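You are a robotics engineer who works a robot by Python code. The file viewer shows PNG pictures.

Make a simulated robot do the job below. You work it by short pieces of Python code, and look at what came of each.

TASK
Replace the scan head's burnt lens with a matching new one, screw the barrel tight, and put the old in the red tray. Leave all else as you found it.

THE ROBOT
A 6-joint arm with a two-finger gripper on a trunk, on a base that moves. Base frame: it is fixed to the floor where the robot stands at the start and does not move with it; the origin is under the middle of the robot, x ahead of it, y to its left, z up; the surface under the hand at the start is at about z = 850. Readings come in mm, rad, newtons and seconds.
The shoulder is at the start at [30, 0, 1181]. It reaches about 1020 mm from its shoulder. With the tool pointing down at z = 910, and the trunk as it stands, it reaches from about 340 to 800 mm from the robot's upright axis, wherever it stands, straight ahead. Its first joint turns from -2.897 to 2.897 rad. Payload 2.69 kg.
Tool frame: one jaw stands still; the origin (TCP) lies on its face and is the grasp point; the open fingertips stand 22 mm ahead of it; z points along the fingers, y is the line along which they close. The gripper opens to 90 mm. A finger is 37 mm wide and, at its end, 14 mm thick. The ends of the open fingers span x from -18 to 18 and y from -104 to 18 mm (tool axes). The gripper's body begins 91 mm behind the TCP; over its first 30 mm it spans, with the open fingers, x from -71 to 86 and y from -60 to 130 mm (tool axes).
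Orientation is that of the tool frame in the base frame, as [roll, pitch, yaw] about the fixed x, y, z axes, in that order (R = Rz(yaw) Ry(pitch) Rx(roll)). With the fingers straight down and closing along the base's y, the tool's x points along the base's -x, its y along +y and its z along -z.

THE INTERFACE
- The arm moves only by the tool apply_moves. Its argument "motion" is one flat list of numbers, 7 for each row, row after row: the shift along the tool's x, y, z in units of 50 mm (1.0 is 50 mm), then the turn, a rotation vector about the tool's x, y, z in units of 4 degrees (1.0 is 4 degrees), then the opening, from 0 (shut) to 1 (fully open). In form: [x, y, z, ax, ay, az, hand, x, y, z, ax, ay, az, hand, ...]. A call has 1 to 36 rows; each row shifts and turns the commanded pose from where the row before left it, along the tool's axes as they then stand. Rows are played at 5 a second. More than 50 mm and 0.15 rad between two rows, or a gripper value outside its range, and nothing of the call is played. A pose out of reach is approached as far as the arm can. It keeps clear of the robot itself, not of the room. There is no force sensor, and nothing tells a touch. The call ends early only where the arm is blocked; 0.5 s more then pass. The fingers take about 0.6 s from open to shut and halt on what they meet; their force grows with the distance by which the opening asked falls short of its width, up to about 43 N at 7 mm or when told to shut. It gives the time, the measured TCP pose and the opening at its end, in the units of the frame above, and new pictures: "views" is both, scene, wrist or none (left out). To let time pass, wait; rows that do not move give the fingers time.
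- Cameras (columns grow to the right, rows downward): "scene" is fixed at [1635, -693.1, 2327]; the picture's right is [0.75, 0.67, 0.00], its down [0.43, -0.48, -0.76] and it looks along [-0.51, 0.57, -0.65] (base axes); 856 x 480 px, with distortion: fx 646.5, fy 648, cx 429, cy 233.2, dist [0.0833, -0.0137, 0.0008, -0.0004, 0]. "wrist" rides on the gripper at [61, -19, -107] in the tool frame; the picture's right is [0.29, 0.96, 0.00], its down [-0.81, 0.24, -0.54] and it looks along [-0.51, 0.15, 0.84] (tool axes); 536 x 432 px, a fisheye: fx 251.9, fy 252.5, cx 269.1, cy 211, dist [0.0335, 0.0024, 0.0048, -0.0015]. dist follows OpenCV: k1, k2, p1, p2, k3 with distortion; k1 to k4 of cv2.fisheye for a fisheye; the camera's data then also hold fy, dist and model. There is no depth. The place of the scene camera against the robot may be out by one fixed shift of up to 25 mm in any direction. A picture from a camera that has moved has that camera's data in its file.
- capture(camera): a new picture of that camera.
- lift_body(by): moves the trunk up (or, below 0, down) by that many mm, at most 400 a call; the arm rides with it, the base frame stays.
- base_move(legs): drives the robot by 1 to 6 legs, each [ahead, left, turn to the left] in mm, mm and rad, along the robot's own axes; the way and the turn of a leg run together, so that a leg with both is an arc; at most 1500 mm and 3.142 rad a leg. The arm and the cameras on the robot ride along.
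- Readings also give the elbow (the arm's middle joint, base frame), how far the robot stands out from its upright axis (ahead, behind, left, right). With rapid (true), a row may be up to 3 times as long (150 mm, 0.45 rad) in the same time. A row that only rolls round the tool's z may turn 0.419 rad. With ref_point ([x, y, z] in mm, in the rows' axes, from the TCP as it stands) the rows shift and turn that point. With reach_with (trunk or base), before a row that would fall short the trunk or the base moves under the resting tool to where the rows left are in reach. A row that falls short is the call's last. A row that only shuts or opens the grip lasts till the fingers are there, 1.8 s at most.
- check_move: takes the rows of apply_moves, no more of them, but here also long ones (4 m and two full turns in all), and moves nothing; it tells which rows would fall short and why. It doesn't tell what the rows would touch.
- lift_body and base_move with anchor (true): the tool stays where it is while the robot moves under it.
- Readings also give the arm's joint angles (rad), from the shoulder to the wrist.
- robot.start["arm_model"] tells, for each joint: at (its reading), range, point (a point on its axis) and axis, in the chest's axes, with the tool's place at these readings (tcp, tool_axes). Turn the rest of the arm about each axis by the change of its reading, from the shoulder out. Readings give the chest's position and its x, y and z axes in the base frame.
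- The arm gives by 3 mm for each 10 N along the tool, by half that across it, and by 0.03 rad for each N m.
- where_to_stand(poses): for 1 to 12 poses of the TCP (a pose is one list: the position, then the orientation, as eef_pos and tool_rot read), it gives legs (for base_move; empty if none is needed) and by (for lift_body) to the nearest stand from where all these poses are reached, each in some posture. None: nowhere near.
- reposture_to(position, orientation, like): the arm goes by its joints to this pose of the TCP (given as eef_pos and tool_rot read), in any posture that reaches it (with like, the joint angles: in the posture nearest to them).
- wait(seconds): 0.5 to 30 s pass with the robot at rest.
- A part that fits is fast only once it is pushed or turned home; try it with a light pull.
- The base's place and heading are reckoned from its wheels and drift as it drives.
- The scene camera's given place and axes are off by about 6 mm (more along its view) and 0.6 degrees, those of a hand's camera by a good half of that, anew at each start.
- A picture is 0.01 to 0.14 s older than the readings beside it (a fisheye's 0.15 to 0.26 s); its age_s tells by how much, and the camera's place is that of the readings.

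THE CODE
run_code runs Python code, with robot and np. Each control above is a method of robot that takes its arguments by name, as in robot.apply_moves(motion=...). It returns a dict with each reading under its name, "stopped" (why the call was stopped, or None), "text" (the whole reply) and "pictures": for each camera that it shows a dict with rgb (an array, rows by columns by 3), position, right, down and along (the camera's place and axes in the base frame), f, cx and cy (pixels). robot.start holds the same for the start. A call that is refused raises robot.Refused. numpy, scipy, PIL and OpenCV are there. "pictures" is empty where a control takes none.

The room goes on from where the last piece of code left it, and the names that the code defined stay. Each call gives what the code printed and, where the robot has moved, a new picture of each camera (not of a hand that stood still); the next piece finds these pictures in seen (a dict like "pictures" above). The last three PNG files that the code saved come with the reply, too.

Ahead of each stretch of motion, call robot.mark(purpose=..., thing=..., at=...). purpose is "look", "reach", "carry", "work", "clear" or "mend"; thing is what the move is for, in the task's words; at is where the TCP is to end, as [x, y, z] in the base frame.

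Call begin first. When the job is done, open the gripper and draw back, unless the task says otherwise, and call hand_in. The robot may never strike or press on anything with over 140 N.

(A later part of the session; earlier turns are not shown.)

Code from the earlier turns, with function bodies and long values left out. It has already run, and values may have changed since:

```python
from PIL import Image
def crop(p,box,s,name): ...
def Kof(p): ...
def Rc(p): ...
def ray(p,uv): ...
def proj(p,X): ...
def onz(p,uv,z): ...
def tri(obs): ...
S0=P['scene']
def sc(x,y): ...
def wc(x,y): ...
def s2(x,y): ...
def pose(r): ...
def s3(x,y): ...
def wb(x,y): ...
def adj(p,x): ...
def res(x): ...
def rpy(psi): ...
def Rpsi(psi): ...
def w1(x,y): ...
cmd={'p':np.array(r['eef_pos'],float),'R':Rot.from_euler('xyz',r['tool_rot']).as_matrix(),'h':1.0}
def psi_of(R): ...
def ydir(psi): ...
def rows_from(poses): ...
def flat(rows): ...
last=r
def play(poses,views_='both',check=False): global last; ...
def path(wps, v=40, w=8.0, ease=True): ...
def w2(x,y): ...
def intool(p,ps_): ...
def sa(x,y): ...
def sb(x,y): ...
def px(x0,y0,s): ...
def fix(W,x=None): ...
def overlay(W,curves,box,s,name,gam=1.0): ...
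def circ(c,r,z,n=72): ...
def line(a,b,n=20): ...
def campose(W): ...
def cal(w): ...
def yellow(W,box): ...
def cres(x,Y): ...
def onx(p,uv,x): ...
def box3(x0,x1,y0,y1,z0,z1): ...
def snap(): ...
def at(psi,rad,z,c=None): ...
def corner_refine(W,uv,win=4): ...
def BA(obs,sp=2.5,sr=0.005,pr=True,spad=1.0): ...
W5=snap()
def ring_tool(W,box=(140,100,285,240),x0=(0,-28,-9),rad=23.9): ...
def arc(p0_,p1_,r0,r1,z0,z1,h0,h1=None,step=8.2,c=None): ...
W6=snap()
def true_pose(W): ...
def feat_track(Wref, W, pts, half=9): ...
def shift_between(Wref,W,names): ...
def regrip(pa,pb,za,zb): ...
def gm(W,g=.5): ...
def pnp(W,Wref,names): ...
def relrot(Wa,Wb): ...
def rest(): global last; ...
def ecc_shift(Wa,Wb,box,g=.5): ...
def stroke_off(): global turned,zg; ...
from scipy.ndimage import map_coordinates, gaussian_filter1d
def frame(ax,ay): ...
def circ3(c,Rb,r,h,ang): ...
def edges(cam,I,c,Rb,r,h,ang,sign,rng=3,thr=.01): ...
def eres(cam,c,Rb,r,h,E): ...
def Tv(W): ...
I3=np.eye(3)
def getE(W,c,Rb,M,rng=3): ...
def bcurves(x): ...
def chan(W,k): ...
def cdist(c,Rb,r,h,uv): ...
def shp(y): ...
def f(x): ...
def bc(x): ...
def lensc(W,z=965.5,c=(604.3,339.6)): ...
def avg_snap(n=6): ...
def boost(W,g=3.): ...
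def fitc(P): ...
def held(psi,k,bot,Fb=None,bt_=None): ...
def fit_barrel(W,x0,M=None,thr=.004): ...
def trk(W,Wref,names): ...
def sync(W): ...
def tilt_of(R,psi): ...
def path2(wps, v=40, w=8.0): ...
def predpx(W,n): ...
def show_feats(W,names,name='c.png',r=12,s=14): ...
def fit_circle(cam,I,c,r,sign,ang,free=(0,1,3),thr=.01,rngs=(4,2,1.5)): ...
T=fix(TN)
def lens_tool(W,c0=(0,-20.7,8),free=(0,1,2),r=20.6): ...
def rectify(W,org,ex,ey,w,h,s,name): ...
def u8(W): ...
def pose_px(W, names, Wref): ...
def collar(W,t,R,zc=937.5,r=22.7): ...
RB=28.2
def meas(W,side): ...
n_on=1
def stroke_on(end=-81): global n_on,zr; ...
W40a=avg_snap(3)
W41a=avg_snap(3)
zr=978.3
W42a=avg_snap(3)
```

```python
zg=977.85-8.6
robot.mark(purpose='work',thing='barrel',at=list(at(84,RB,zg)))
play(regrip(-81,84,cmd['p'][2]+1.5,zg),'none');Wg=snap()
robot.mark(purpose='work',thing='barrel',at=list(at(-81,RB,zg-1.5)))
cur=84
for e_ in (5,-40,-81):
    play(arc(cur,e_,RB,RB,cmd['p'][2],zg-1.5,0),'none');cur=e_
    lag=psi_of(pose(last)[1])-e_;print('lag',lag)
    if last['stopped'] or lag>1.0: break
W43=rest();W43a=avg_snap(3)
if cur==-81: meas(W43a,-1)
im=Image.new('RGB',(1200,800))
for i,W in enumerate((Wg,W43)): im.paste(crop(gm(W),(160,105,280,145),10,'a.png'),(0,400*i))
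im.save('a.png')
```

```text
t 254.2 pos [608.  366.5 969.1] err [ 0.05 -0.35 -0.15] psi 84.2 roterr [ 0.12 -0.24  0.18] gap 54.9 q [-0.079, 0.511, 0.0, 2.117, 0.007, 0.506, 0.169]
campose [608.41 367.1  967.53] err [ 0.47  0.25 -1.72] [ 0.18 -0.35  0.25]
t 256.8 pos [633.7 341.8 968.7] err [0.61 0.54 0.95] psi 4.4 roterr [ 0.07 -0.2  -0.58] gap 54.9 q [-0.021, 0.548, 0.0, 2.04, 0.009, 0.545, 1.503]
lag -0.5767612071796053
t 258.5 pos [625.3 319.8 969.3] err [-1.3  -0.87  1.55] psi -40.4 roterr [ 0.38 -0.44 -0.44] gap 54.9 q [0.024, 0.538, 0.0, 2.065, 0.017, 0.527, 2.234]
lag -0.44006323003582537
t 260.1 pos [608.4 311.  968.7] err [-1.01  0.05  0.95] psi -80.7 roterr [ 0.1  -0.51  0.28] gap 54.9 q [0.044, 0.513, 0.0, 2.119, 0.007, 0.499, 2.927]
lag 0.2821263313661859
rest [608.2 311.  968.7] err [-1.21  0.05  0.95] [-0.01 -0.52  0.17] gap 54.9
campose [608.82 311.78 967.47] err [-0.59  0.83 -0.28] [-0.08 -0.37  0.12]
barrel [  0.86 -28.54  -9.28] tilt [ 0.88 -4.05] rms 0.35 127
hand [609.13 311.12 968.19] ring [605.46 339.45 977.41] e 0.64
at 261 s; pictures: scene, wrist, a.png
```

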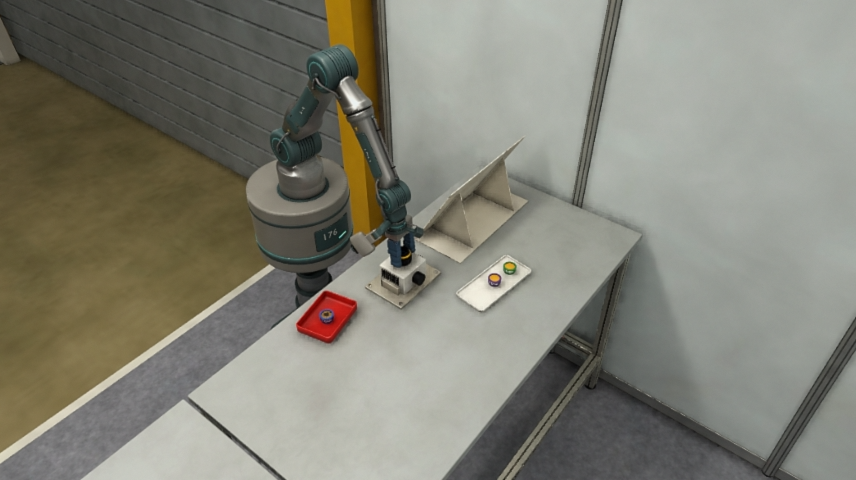

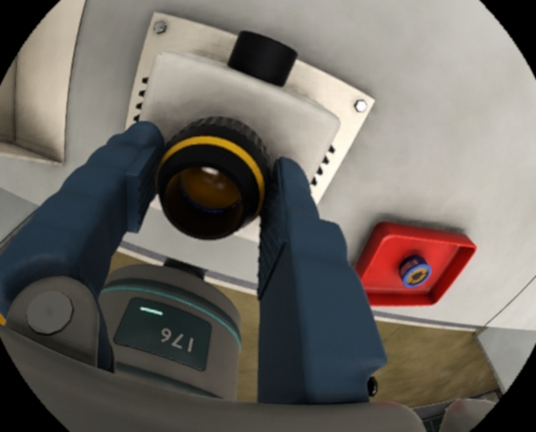

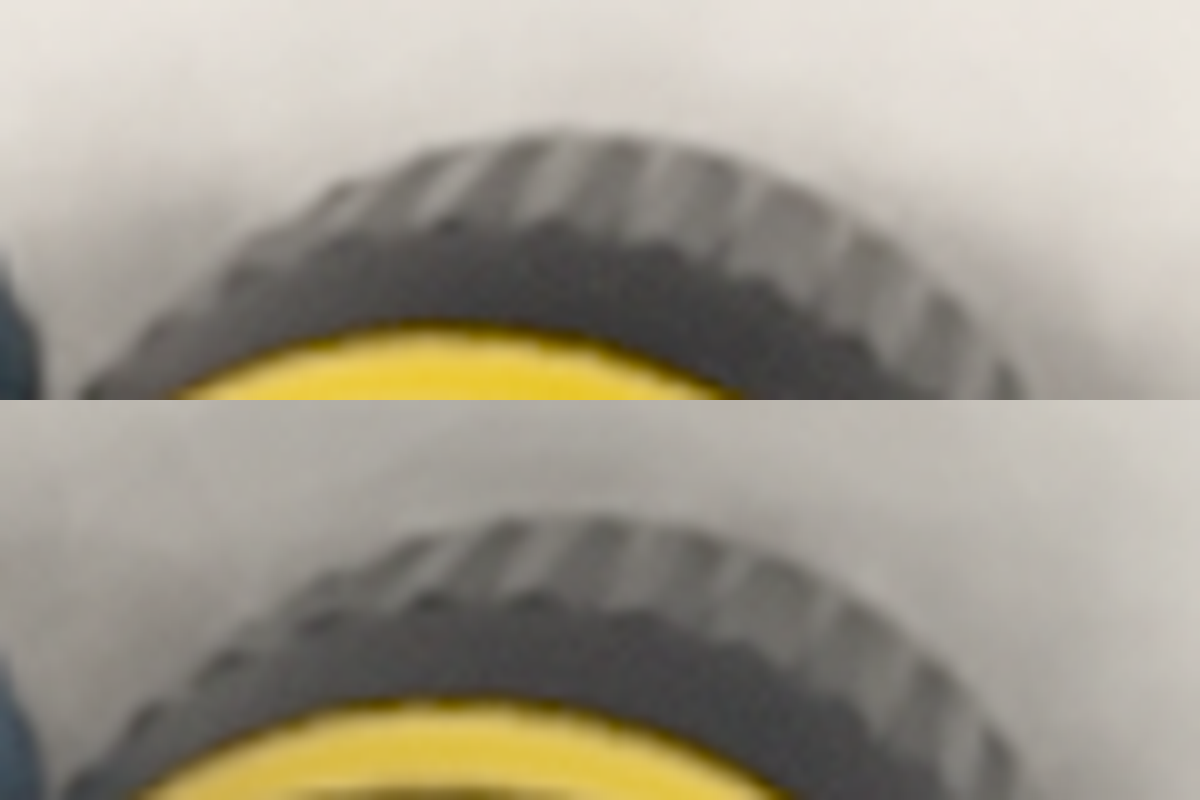

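```python
def knurl_phase(W):
    x_=np.r_[ring_tool(u8(W)),0,0];a=np.radians(np.arange(-40,40.01,.25));I=chan(W,'g')
    pr=np.mean([map_coordinates(I,proj(T,circ3(x_[:3],I3,28,h,a))[:,::-1].T,order=1) for h in (15,18,21,24)],0)
    pr=pr/gaussian_filter1d(pr,25)-1;w=np.hanning(len(a))
    z=np.sum(w*pr*np.exp(-36j*a));return round(np.degrees(np.angle(z))/36,2),round(abs(z)/w.sum(),3)
print(knurl_phase(Wg),knurl_phase(W43),knurl_phase(W5),knurl_phase(W6))
zg=977.4-8.6
robot.mark(purpose='work',thing='barrel',at=list(at(-10,RB,zg)))
play(regrip(-81,-10,cmd['p'][2]+1,zg),'none');Wg2=rest();print('phase',knurl_phase(Wg2),ring_tool(Wg2))
robot.mark(purpose='work',thing='barrel',at=list(at(-25,RB,zg-1)))
play(arc(-10,-25,RB,RB,zg,zg-1,0,step=5),'none');W44=rest();print('lag',psi_of(pose(last)[1])+25,'phase',knurl_phase(W44),ring_tool(W44))
im=Image.new('RGB',(1200,800))
for i,W in enumerate((Wg2,W44)): im.paste(crop(gm(W),(160,105,280,145),10,'a.png'),(0,400*i))
im.save('a.png')
```

```text
(np.float64(1.78), np.float64(0.06)) (np.float64(3.74), np.float64(0.057)) (np.float64(-1.67), np.float64(0.051)) (np.float64(-2.14), np.float64(0.059))
t 264.6 pos [632.5 328.2 968. ] err [-0.27 -5.7  -0.8 ] psi -9.9 roterr [-0.09  0.17  0.1 ] gap 54.9 q [0.0, 0.552, 0.0, 2.037, 0.0, 0.555, 1.742]
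rest [632.5 328.2 968. ] err [-0.27 -5.7  -0.8 ] [-0.09  0.17 -0.02] gap 54.9
campose [631.64 327.49 968.76] err [-1.13 -6.41 -0.04] [-0.16  0.17 -0.02]
phase (np.float64(2.4), np.float64(0.054)) [  6.26 -28.62  -9.72]
t 266.4 pos [627.4 321.6 967.5] err [-3.16 -5.28 -0.3 ] psi -24.7 roterr [0.06 0.13 0.32] gap 54.9 q [0.014, 0.548, 0.0, 2.046, 0.002, 0.55, 1.983]
rest [627.4 321.5 967.5] err [-3.16 -5.38 -0.3 ] [-0.02  0.23  0.03] gap 54.9
campose [628.76 321.78 967.86] err [-1.8  -5.11  0.06] [-0.11  0.2  -0.02]
lag 0.03029805807575059 phase (np.float64(2.69), np.float64(0.056)) [  6.12 -28.67  -8.84]
at 267 s; pictures: scene, wrist, a.png
```

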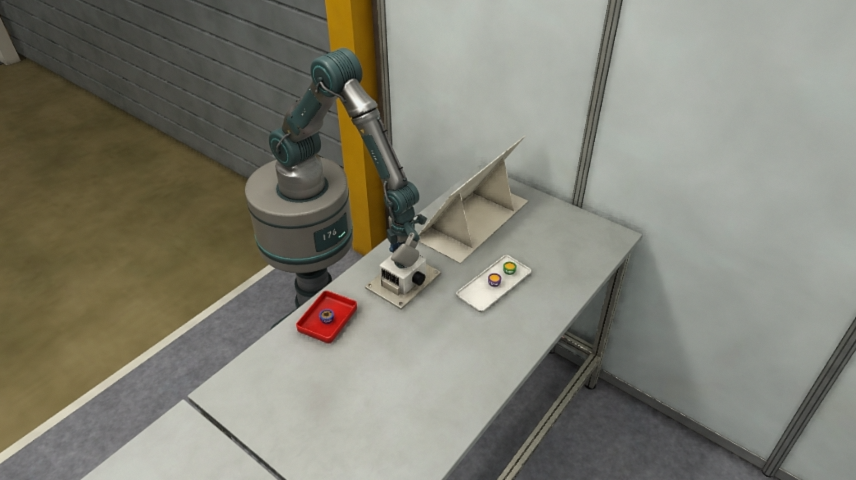

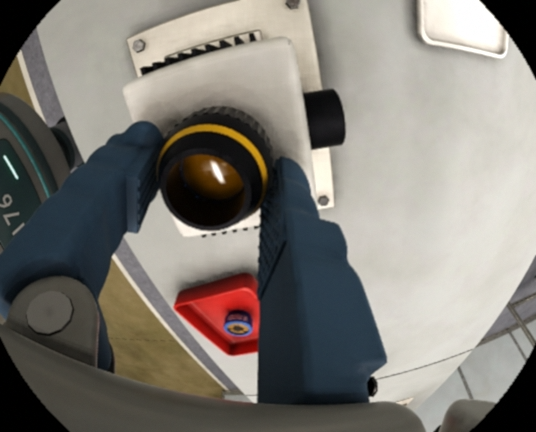

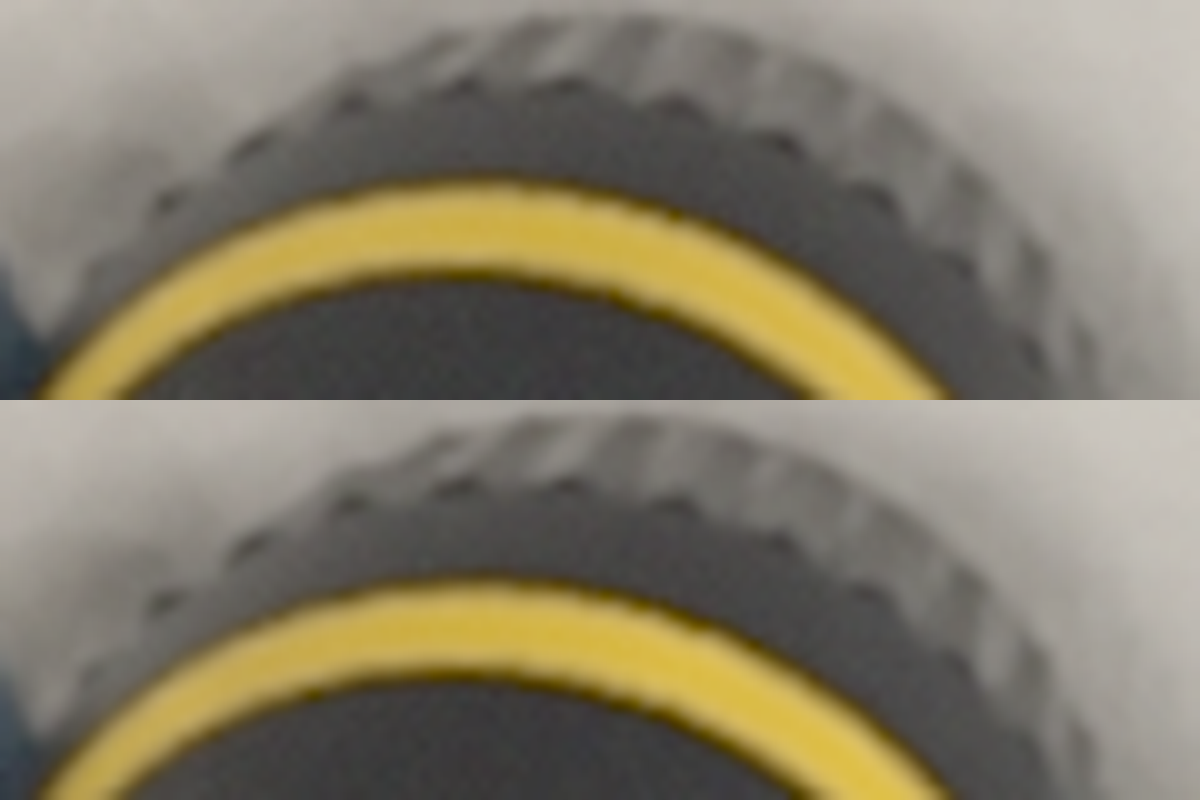

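```python
sync(W44)
bt_=np.array([6.1,-28.6,0]);ax=cmd['p']+cmd['R']@bt_;print(ax)
def turn_about(a,b,ax,bt_,step=5):
    n=int(np.ceil(abs(b-a)/step));return [(ax-Rpsi(s)@bt_,Rpsi(s),0) for s in np.linspace(a,b,n+1)[1:]]
ax[2]-=.7
robot.mark(purpose='work',thing='barrel',at=list(ax-Rpsi(-81)@bt_))
cur=-25;ph0=knurl_phase(W44)[0]
for e_ in (-40,-55,-70):
    play(turn_about(cur,e_,ax,bt_),'none');cur=e_
    W45=rest();lag=(psi_of(pose(last)[1])+psi_of(W45['pose'][1]))/2-e_;ph=knurl_phase(W45)[0]
    print('>> lag',lag,'phase',ph,ring_tool(W45))
    if last['stopped'] or lag>1.0 or abs((ph-ph0+5)%10-5)>2: break
```

```text
sync [-2.48 -5.24 -0.12]
[604.74 339.25 967.68]
t 267.8 pos [621.9 315.4 968.1] err [-0.82 -0.8   1.12] psi -38.9 roterr [0.06 0.44 1.11] gap 55.0 q [0.028, 0.541, 0.0, 2.061, 0.007, 0.543, 2.217]
rest [621.6 315.4 968.1] err [-1.12 -0.8   1.12] [0.06 0.44 0.76] gap 54.9
campose [623.75 314.12 968.29] err [ 1.02 -2.07  1.31] [-0.19  0.44  0.69]
>> lag 0.7257947324104919 phase 4.8 [  6.9  -28.79  -8.75]
at 268 s; pictures: scene, wrist
```

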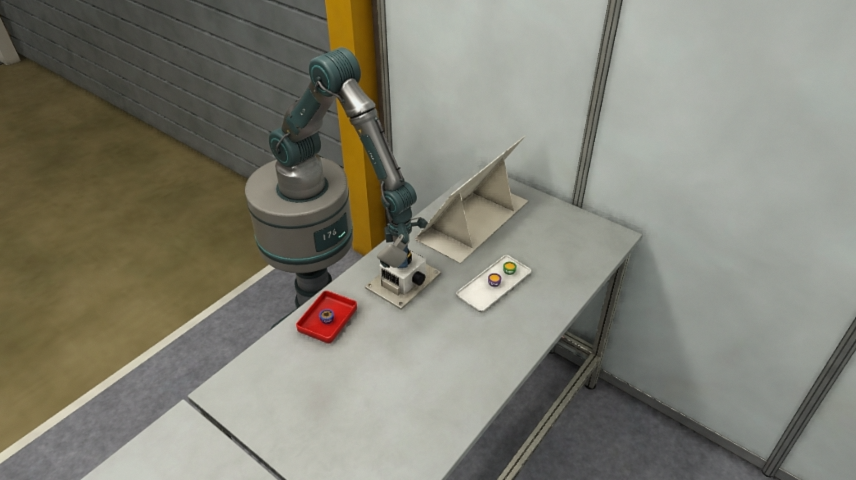

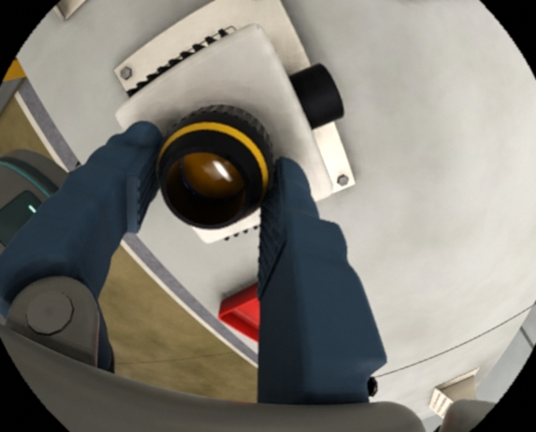

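```python
def tstep(e_):
    global cur
    play(turn_about(cur,e_,ax,bt_,4),'none');cur=e_
    W=rest();lag=(psi_of(pose(last)[1])+psi_of(W['pose'][1]))/2-e_
    print('>> lag',lag,'phase',knurl_phase(W),ring_tool(W));return W
W46=tstep(-44)
```

```text
t 268.7 pos [620.5 315.3 967.7] err [-0.57  0.3   0.72] psi -43.1 roterr [-0.07  0.35  0.87] gap 54.9 q [0.028, 0.539, 0.0, 2.065, 0.0, 0.541, 2.292]
rest [620.3 315.4 967.7] err [-0.77  0.4   0.72] [-0.06  0.35  0.52] gap 54.9
campose [621.41 313.17 968.36] err [ 0.33 -1.83  1.38] [-0.26  0.4   0.65]
>> lag 0.5845278253952131 phase (np.float64(-0.85), np.float64(0.057)) [  6.73 -28.58  -8.81]
at 269 s; pictures: scene, wrist
```

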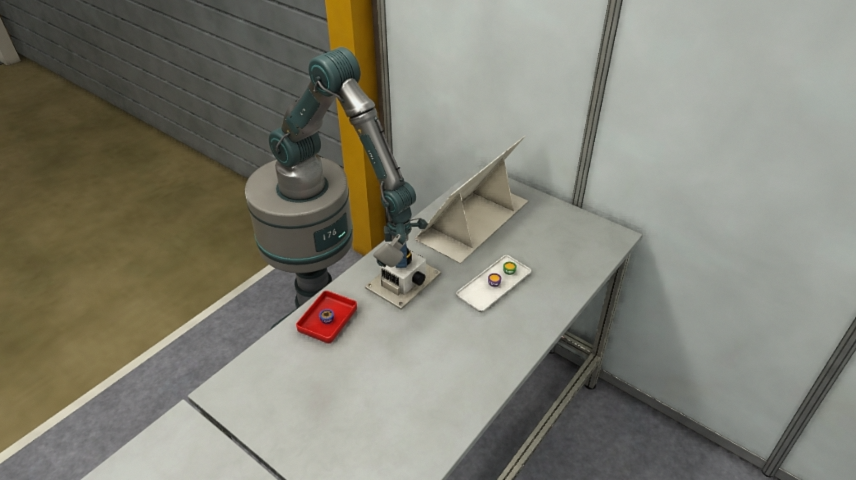

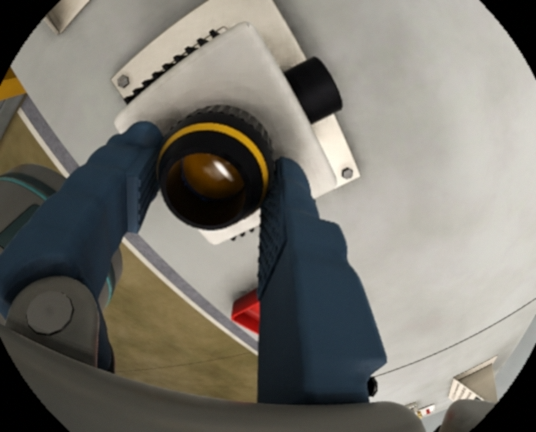

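```python
def knurl_prof(W):
    x_=ring_tool(u8(W));a=np.radians(np.arange(-45,45.01,.25));I=chan(W,'g')
    pr=np.mean([map_coordinates(I,proj(T,circ3(x_[:3],I3,28,h,a))[:,::-1].T,order=1) for h in (15,18,21,24)],0)
    return a,pr/gaussian_filter1d(pr,25)-1
a,pr=knurl_prof(W6);w_=np.hanning(len(a));sp={n:abs(np.sum(w_*pr*np.exp(-1j*n*a))) for n in range(28,52)};NR=max(sp,key=sp.get);print('ribs',NR)
def knurl_phase(W):
    a,pr=knurl_prof(W);z=np.sum(w_*pr*np.exp(-1j*NR*a));return round(float(np.degrees(np.angle(z))/NR),2)
print([knurl_phase(W) for W in (Wg,W43,Wg2,W44,W45,W46)])
m=(pose(last)[0]+W46['pose'][0])/2;rt=ring_tool(W46);ax=m+Rpsi(-43.4)@[rt[0],rt[1],0];print(ax)
cmd['p']=cmd['p']+[0,0,.5]
zg=968.3;g=at(-44,28.4,zg,(604.8,339.2));p=cmd['p'].copy()
robot.mark(purpose='work',thing='barrel',at=list(g))
ps=[(p,Rpsi(-44),.72),((p+g)/2+ydir(-44)*2.5,Rpsi(-44),.72),(g+ydir(-44)*1.5,Rpsi(-44),.70),(g,Rpsi(-44),.68),(g,Rpsi(-44),0)]
play(ps,'none');W47=rest();rt=ring_tool(W47);print('phase',knurl_phase(W47),rt)
```

```text
ribs 39
[2.39, 4.08, 2.82, 3.08, -4.27, -0.2]
[604.71 338.82 968.03]
t 271.5 pos [625.5 319.3 968.1] err [ 0.27 -0.17 -0.2 ] psi -44.1 roterr [-0.14  0.18 -0.11] gap 54.9 q [0.016, 0.545, 0.0, 2.056, -0.005, 0.539, 2.325]
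rest [625.5 319.3 968.1] err [ 0.27 -0.17 -0.2 ] [-0.06  0.27 -0.22] gap 54.9
campose [626.38 319.46 967.37] err [ 1.15 -0.01 -0.93] [-0.24  0.25 -0.25]
phase 0.73 [ -0.02 -28.45  -9.44]
at 272 s; pictures: scene, wrist
```

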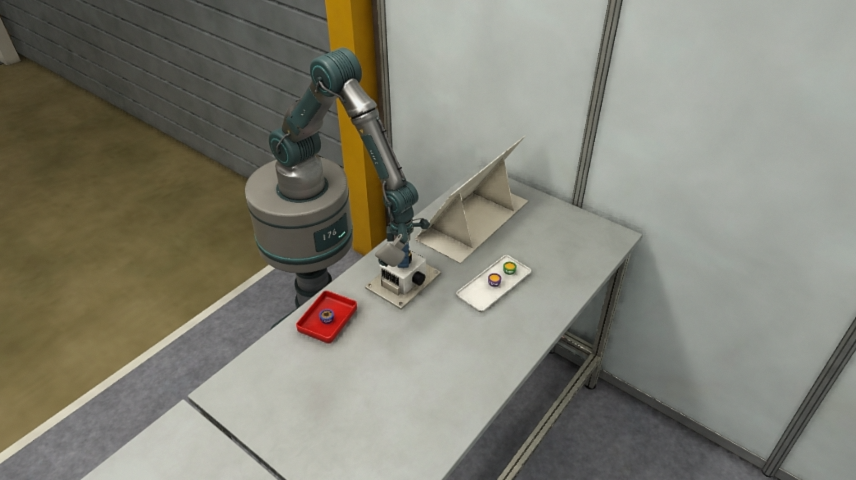

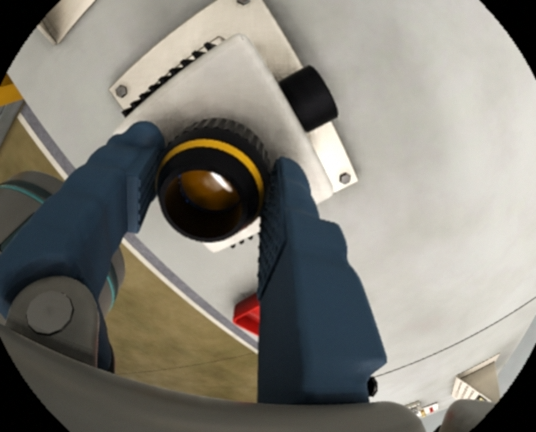

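```python
bt_=np.array([0,-28.45,0]);ax=cmd['p']+cmd['R']@bt_;cur=-44
robot.mark(purpose='work',thing='barrel',at=list(ax-Rpsi(-50)@bt_))
play(turn_about(-44,-50,ax,bt_,6),'none');cur=-50;W48=rest()
print('yaw',psi_of(W47['pose'][1]),psi_of(W48['pose'][1]),psi_of(pose(last)[1]),'phase',knurl_phase(W47),knurl_phase(W48),ring_tool(W48))
```

```text
t 272.6 pos [622.8 318.  966.1] err [-0.25  0.56 -2.2 ] psi -48.9 roterr [ 0.31 -0.04  1.14] gap 54.5 q [0.024, 0.541, 0.0, 2.063, 0.01, 0.536, 2.388]
rest [622.7 318.1 966.1] err [-0.35  0.66 -2.2 ] [ 0.22 -0.03  0.79] gap 54.0
campose [622.82 317.68 967.57] err [-0.23  0.24 -0.73] [0.11 0.11 0.78]
yaw -44.25386991356116 -49.215677809799374 -49.20495934203005 phase 0.73 -4.11 [ -0.26 -28.35  -8.25]
at 273 s; pictures: scene, wrist
```

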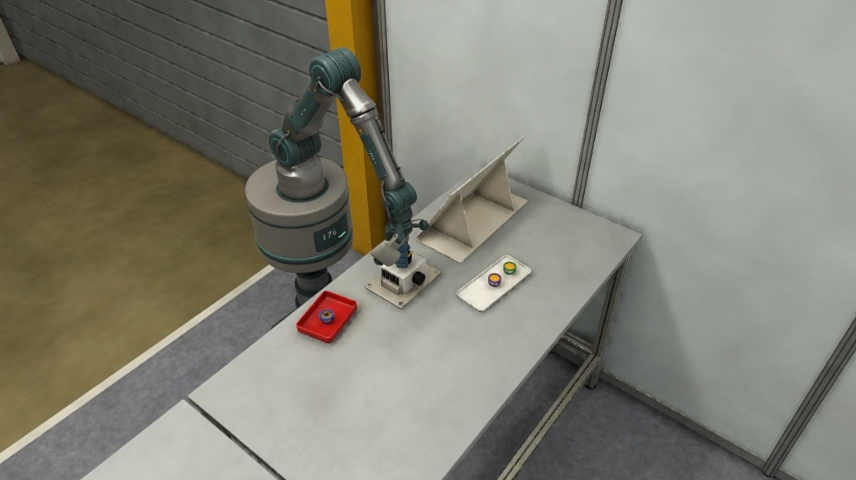

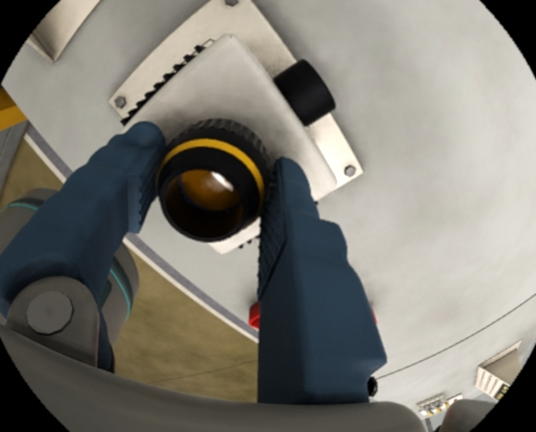

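```python
p=cmd['p'].copy();yd=ydir(-50)
tgt=np.array([575,285,1090.])
robot.mark(purpose='clear',thing='barrel',at=list(tgt))
ps=[(p,Rpsi(-50),.78),(p+yd*4+[0,0,5],Rpsi(-50),.8)]+path2([(p+yd*4+[0,0,5],-50,.8),(p+yd*6+[0,0,55],-50,.9),(tgt,-50,1)],v=35)
print(play(ps,check=True))
play(ps,'none');W49=rest();W49a=avg_snap(4)
crop(u8(W49a),(0,0,536,432),2.4,'a.png')
Ss=np.mean([robot.capture(camera='scene')['pictures']['scene']['rgb'] for i in range(4)],0).astype(np.uint8)
im=Image.new('RGB',(1300,1400))
im.paste(crop(S0,(285,210,545,350),5,'b.png'),(0,0));im.paste(crop(Ss,(285,210,545,350),5,'b.png'),(0,700));im.save('b.png')
pts=[(299,326),(356,303),(329,341),(495,280),(510,268),(457,293),(531,270),(460,262),(523,138),(402,257)]
print(feat_track(S0,{'rgb':Ss},pts,5)-np.array(pts))
```

```text
every row is in reach
t 275.5 pos [ 577.   284.7 1089.5] err [ 2.  -0.3 -0.5] psi -50.0 roterr [-0.24 -0.13 -0.01] gap 89.9 q [0.101, 0.23, 0.0, 2.131, -0.005, 0.777, 2.346]
rest [ 576.8  284.8 1089.6] err [ 1.8 -0.2 -0.4] [-0.28 -0.08 -0.01] gap 89.9
campose [ 576.43  284.91 1089.66] err [ 1.43 -0.09 -0.34] [-0.34  0.06 -0.17]
[[ 0.05 -0.  ]
 [ 0.03  0.12]
 [ 0.    0.08]
 [-0.02 -0.02]
 [-0.02 -0.04]
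 [ 0.04 -0.08]
 [-0.04  0.02]
 [-0.31 -0.55]
 [ 0.19 -0.09]
 [-0.04  0.01]]
at 276 s; pictures: scene, wrist, a.png, b.png
```

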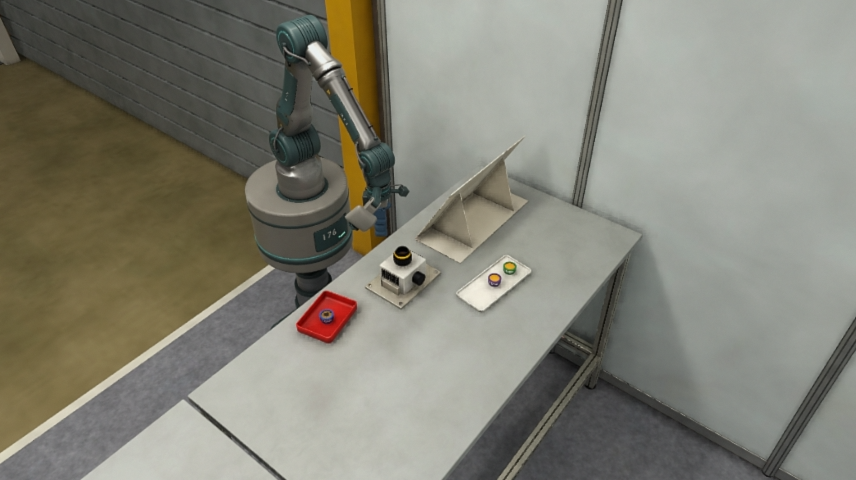

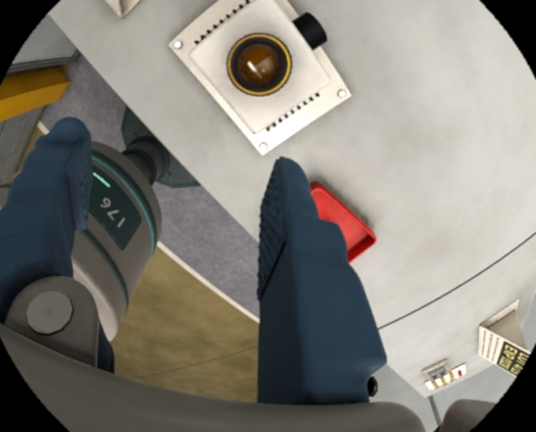

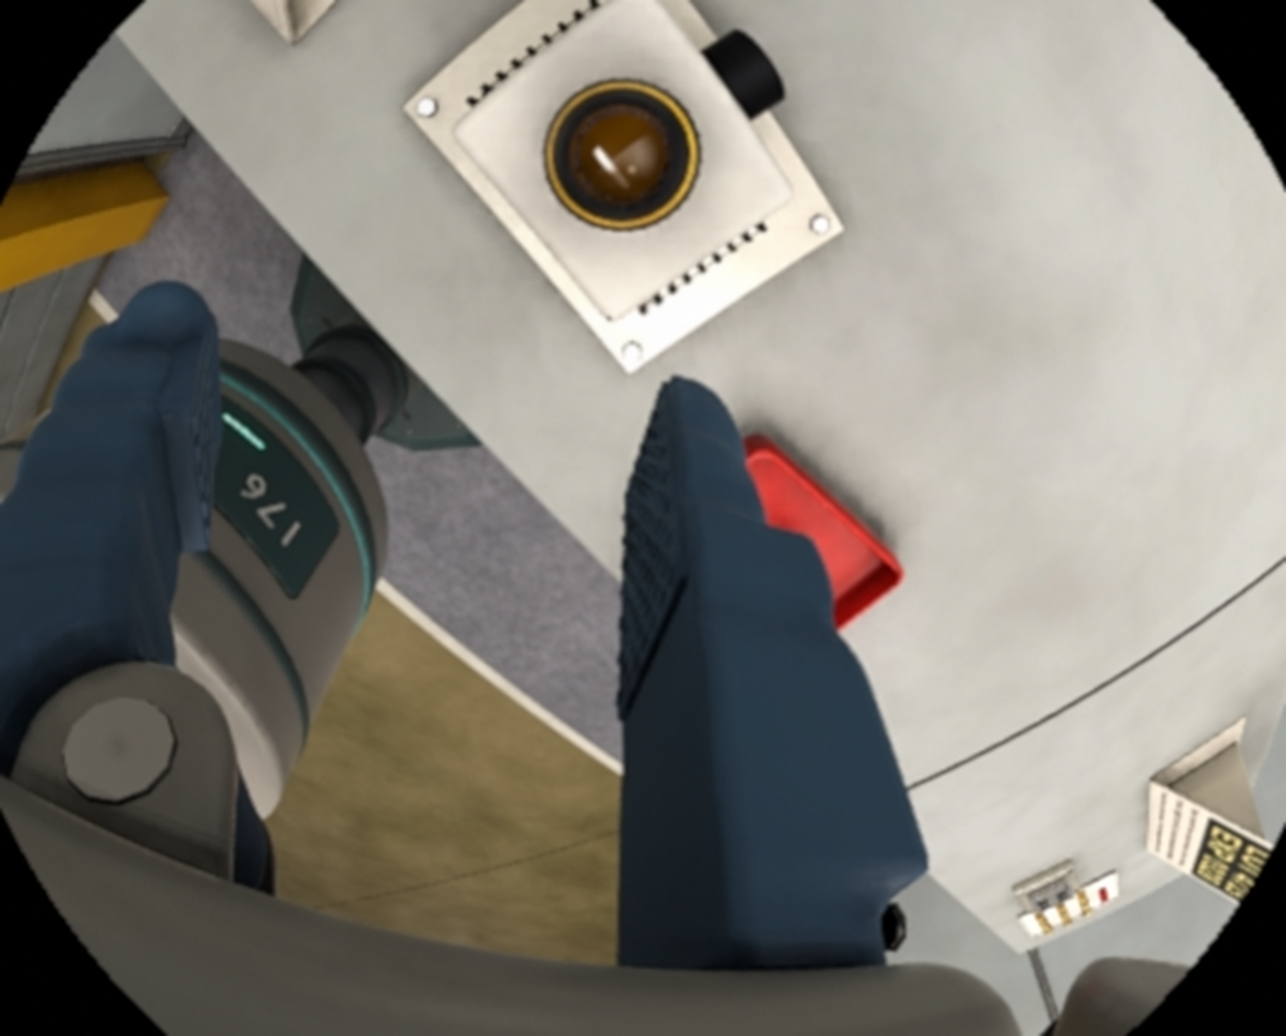

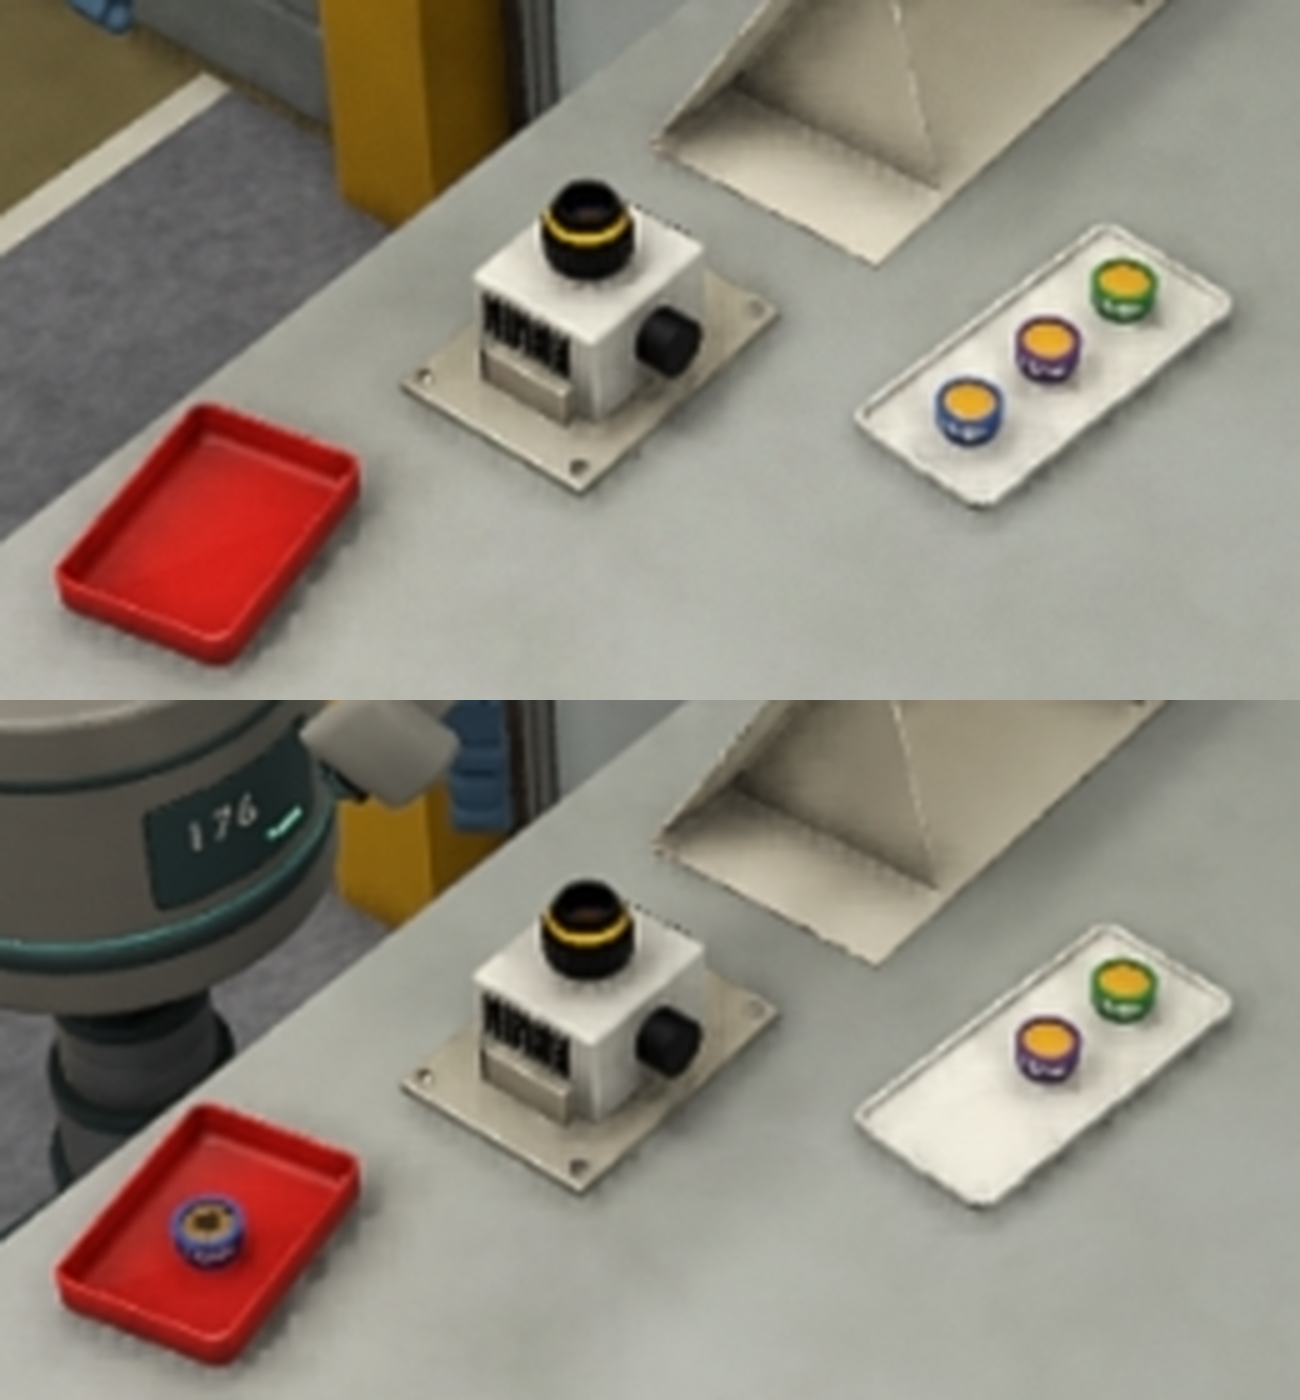

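Request:
hand_in()

```text
Handed in.
```

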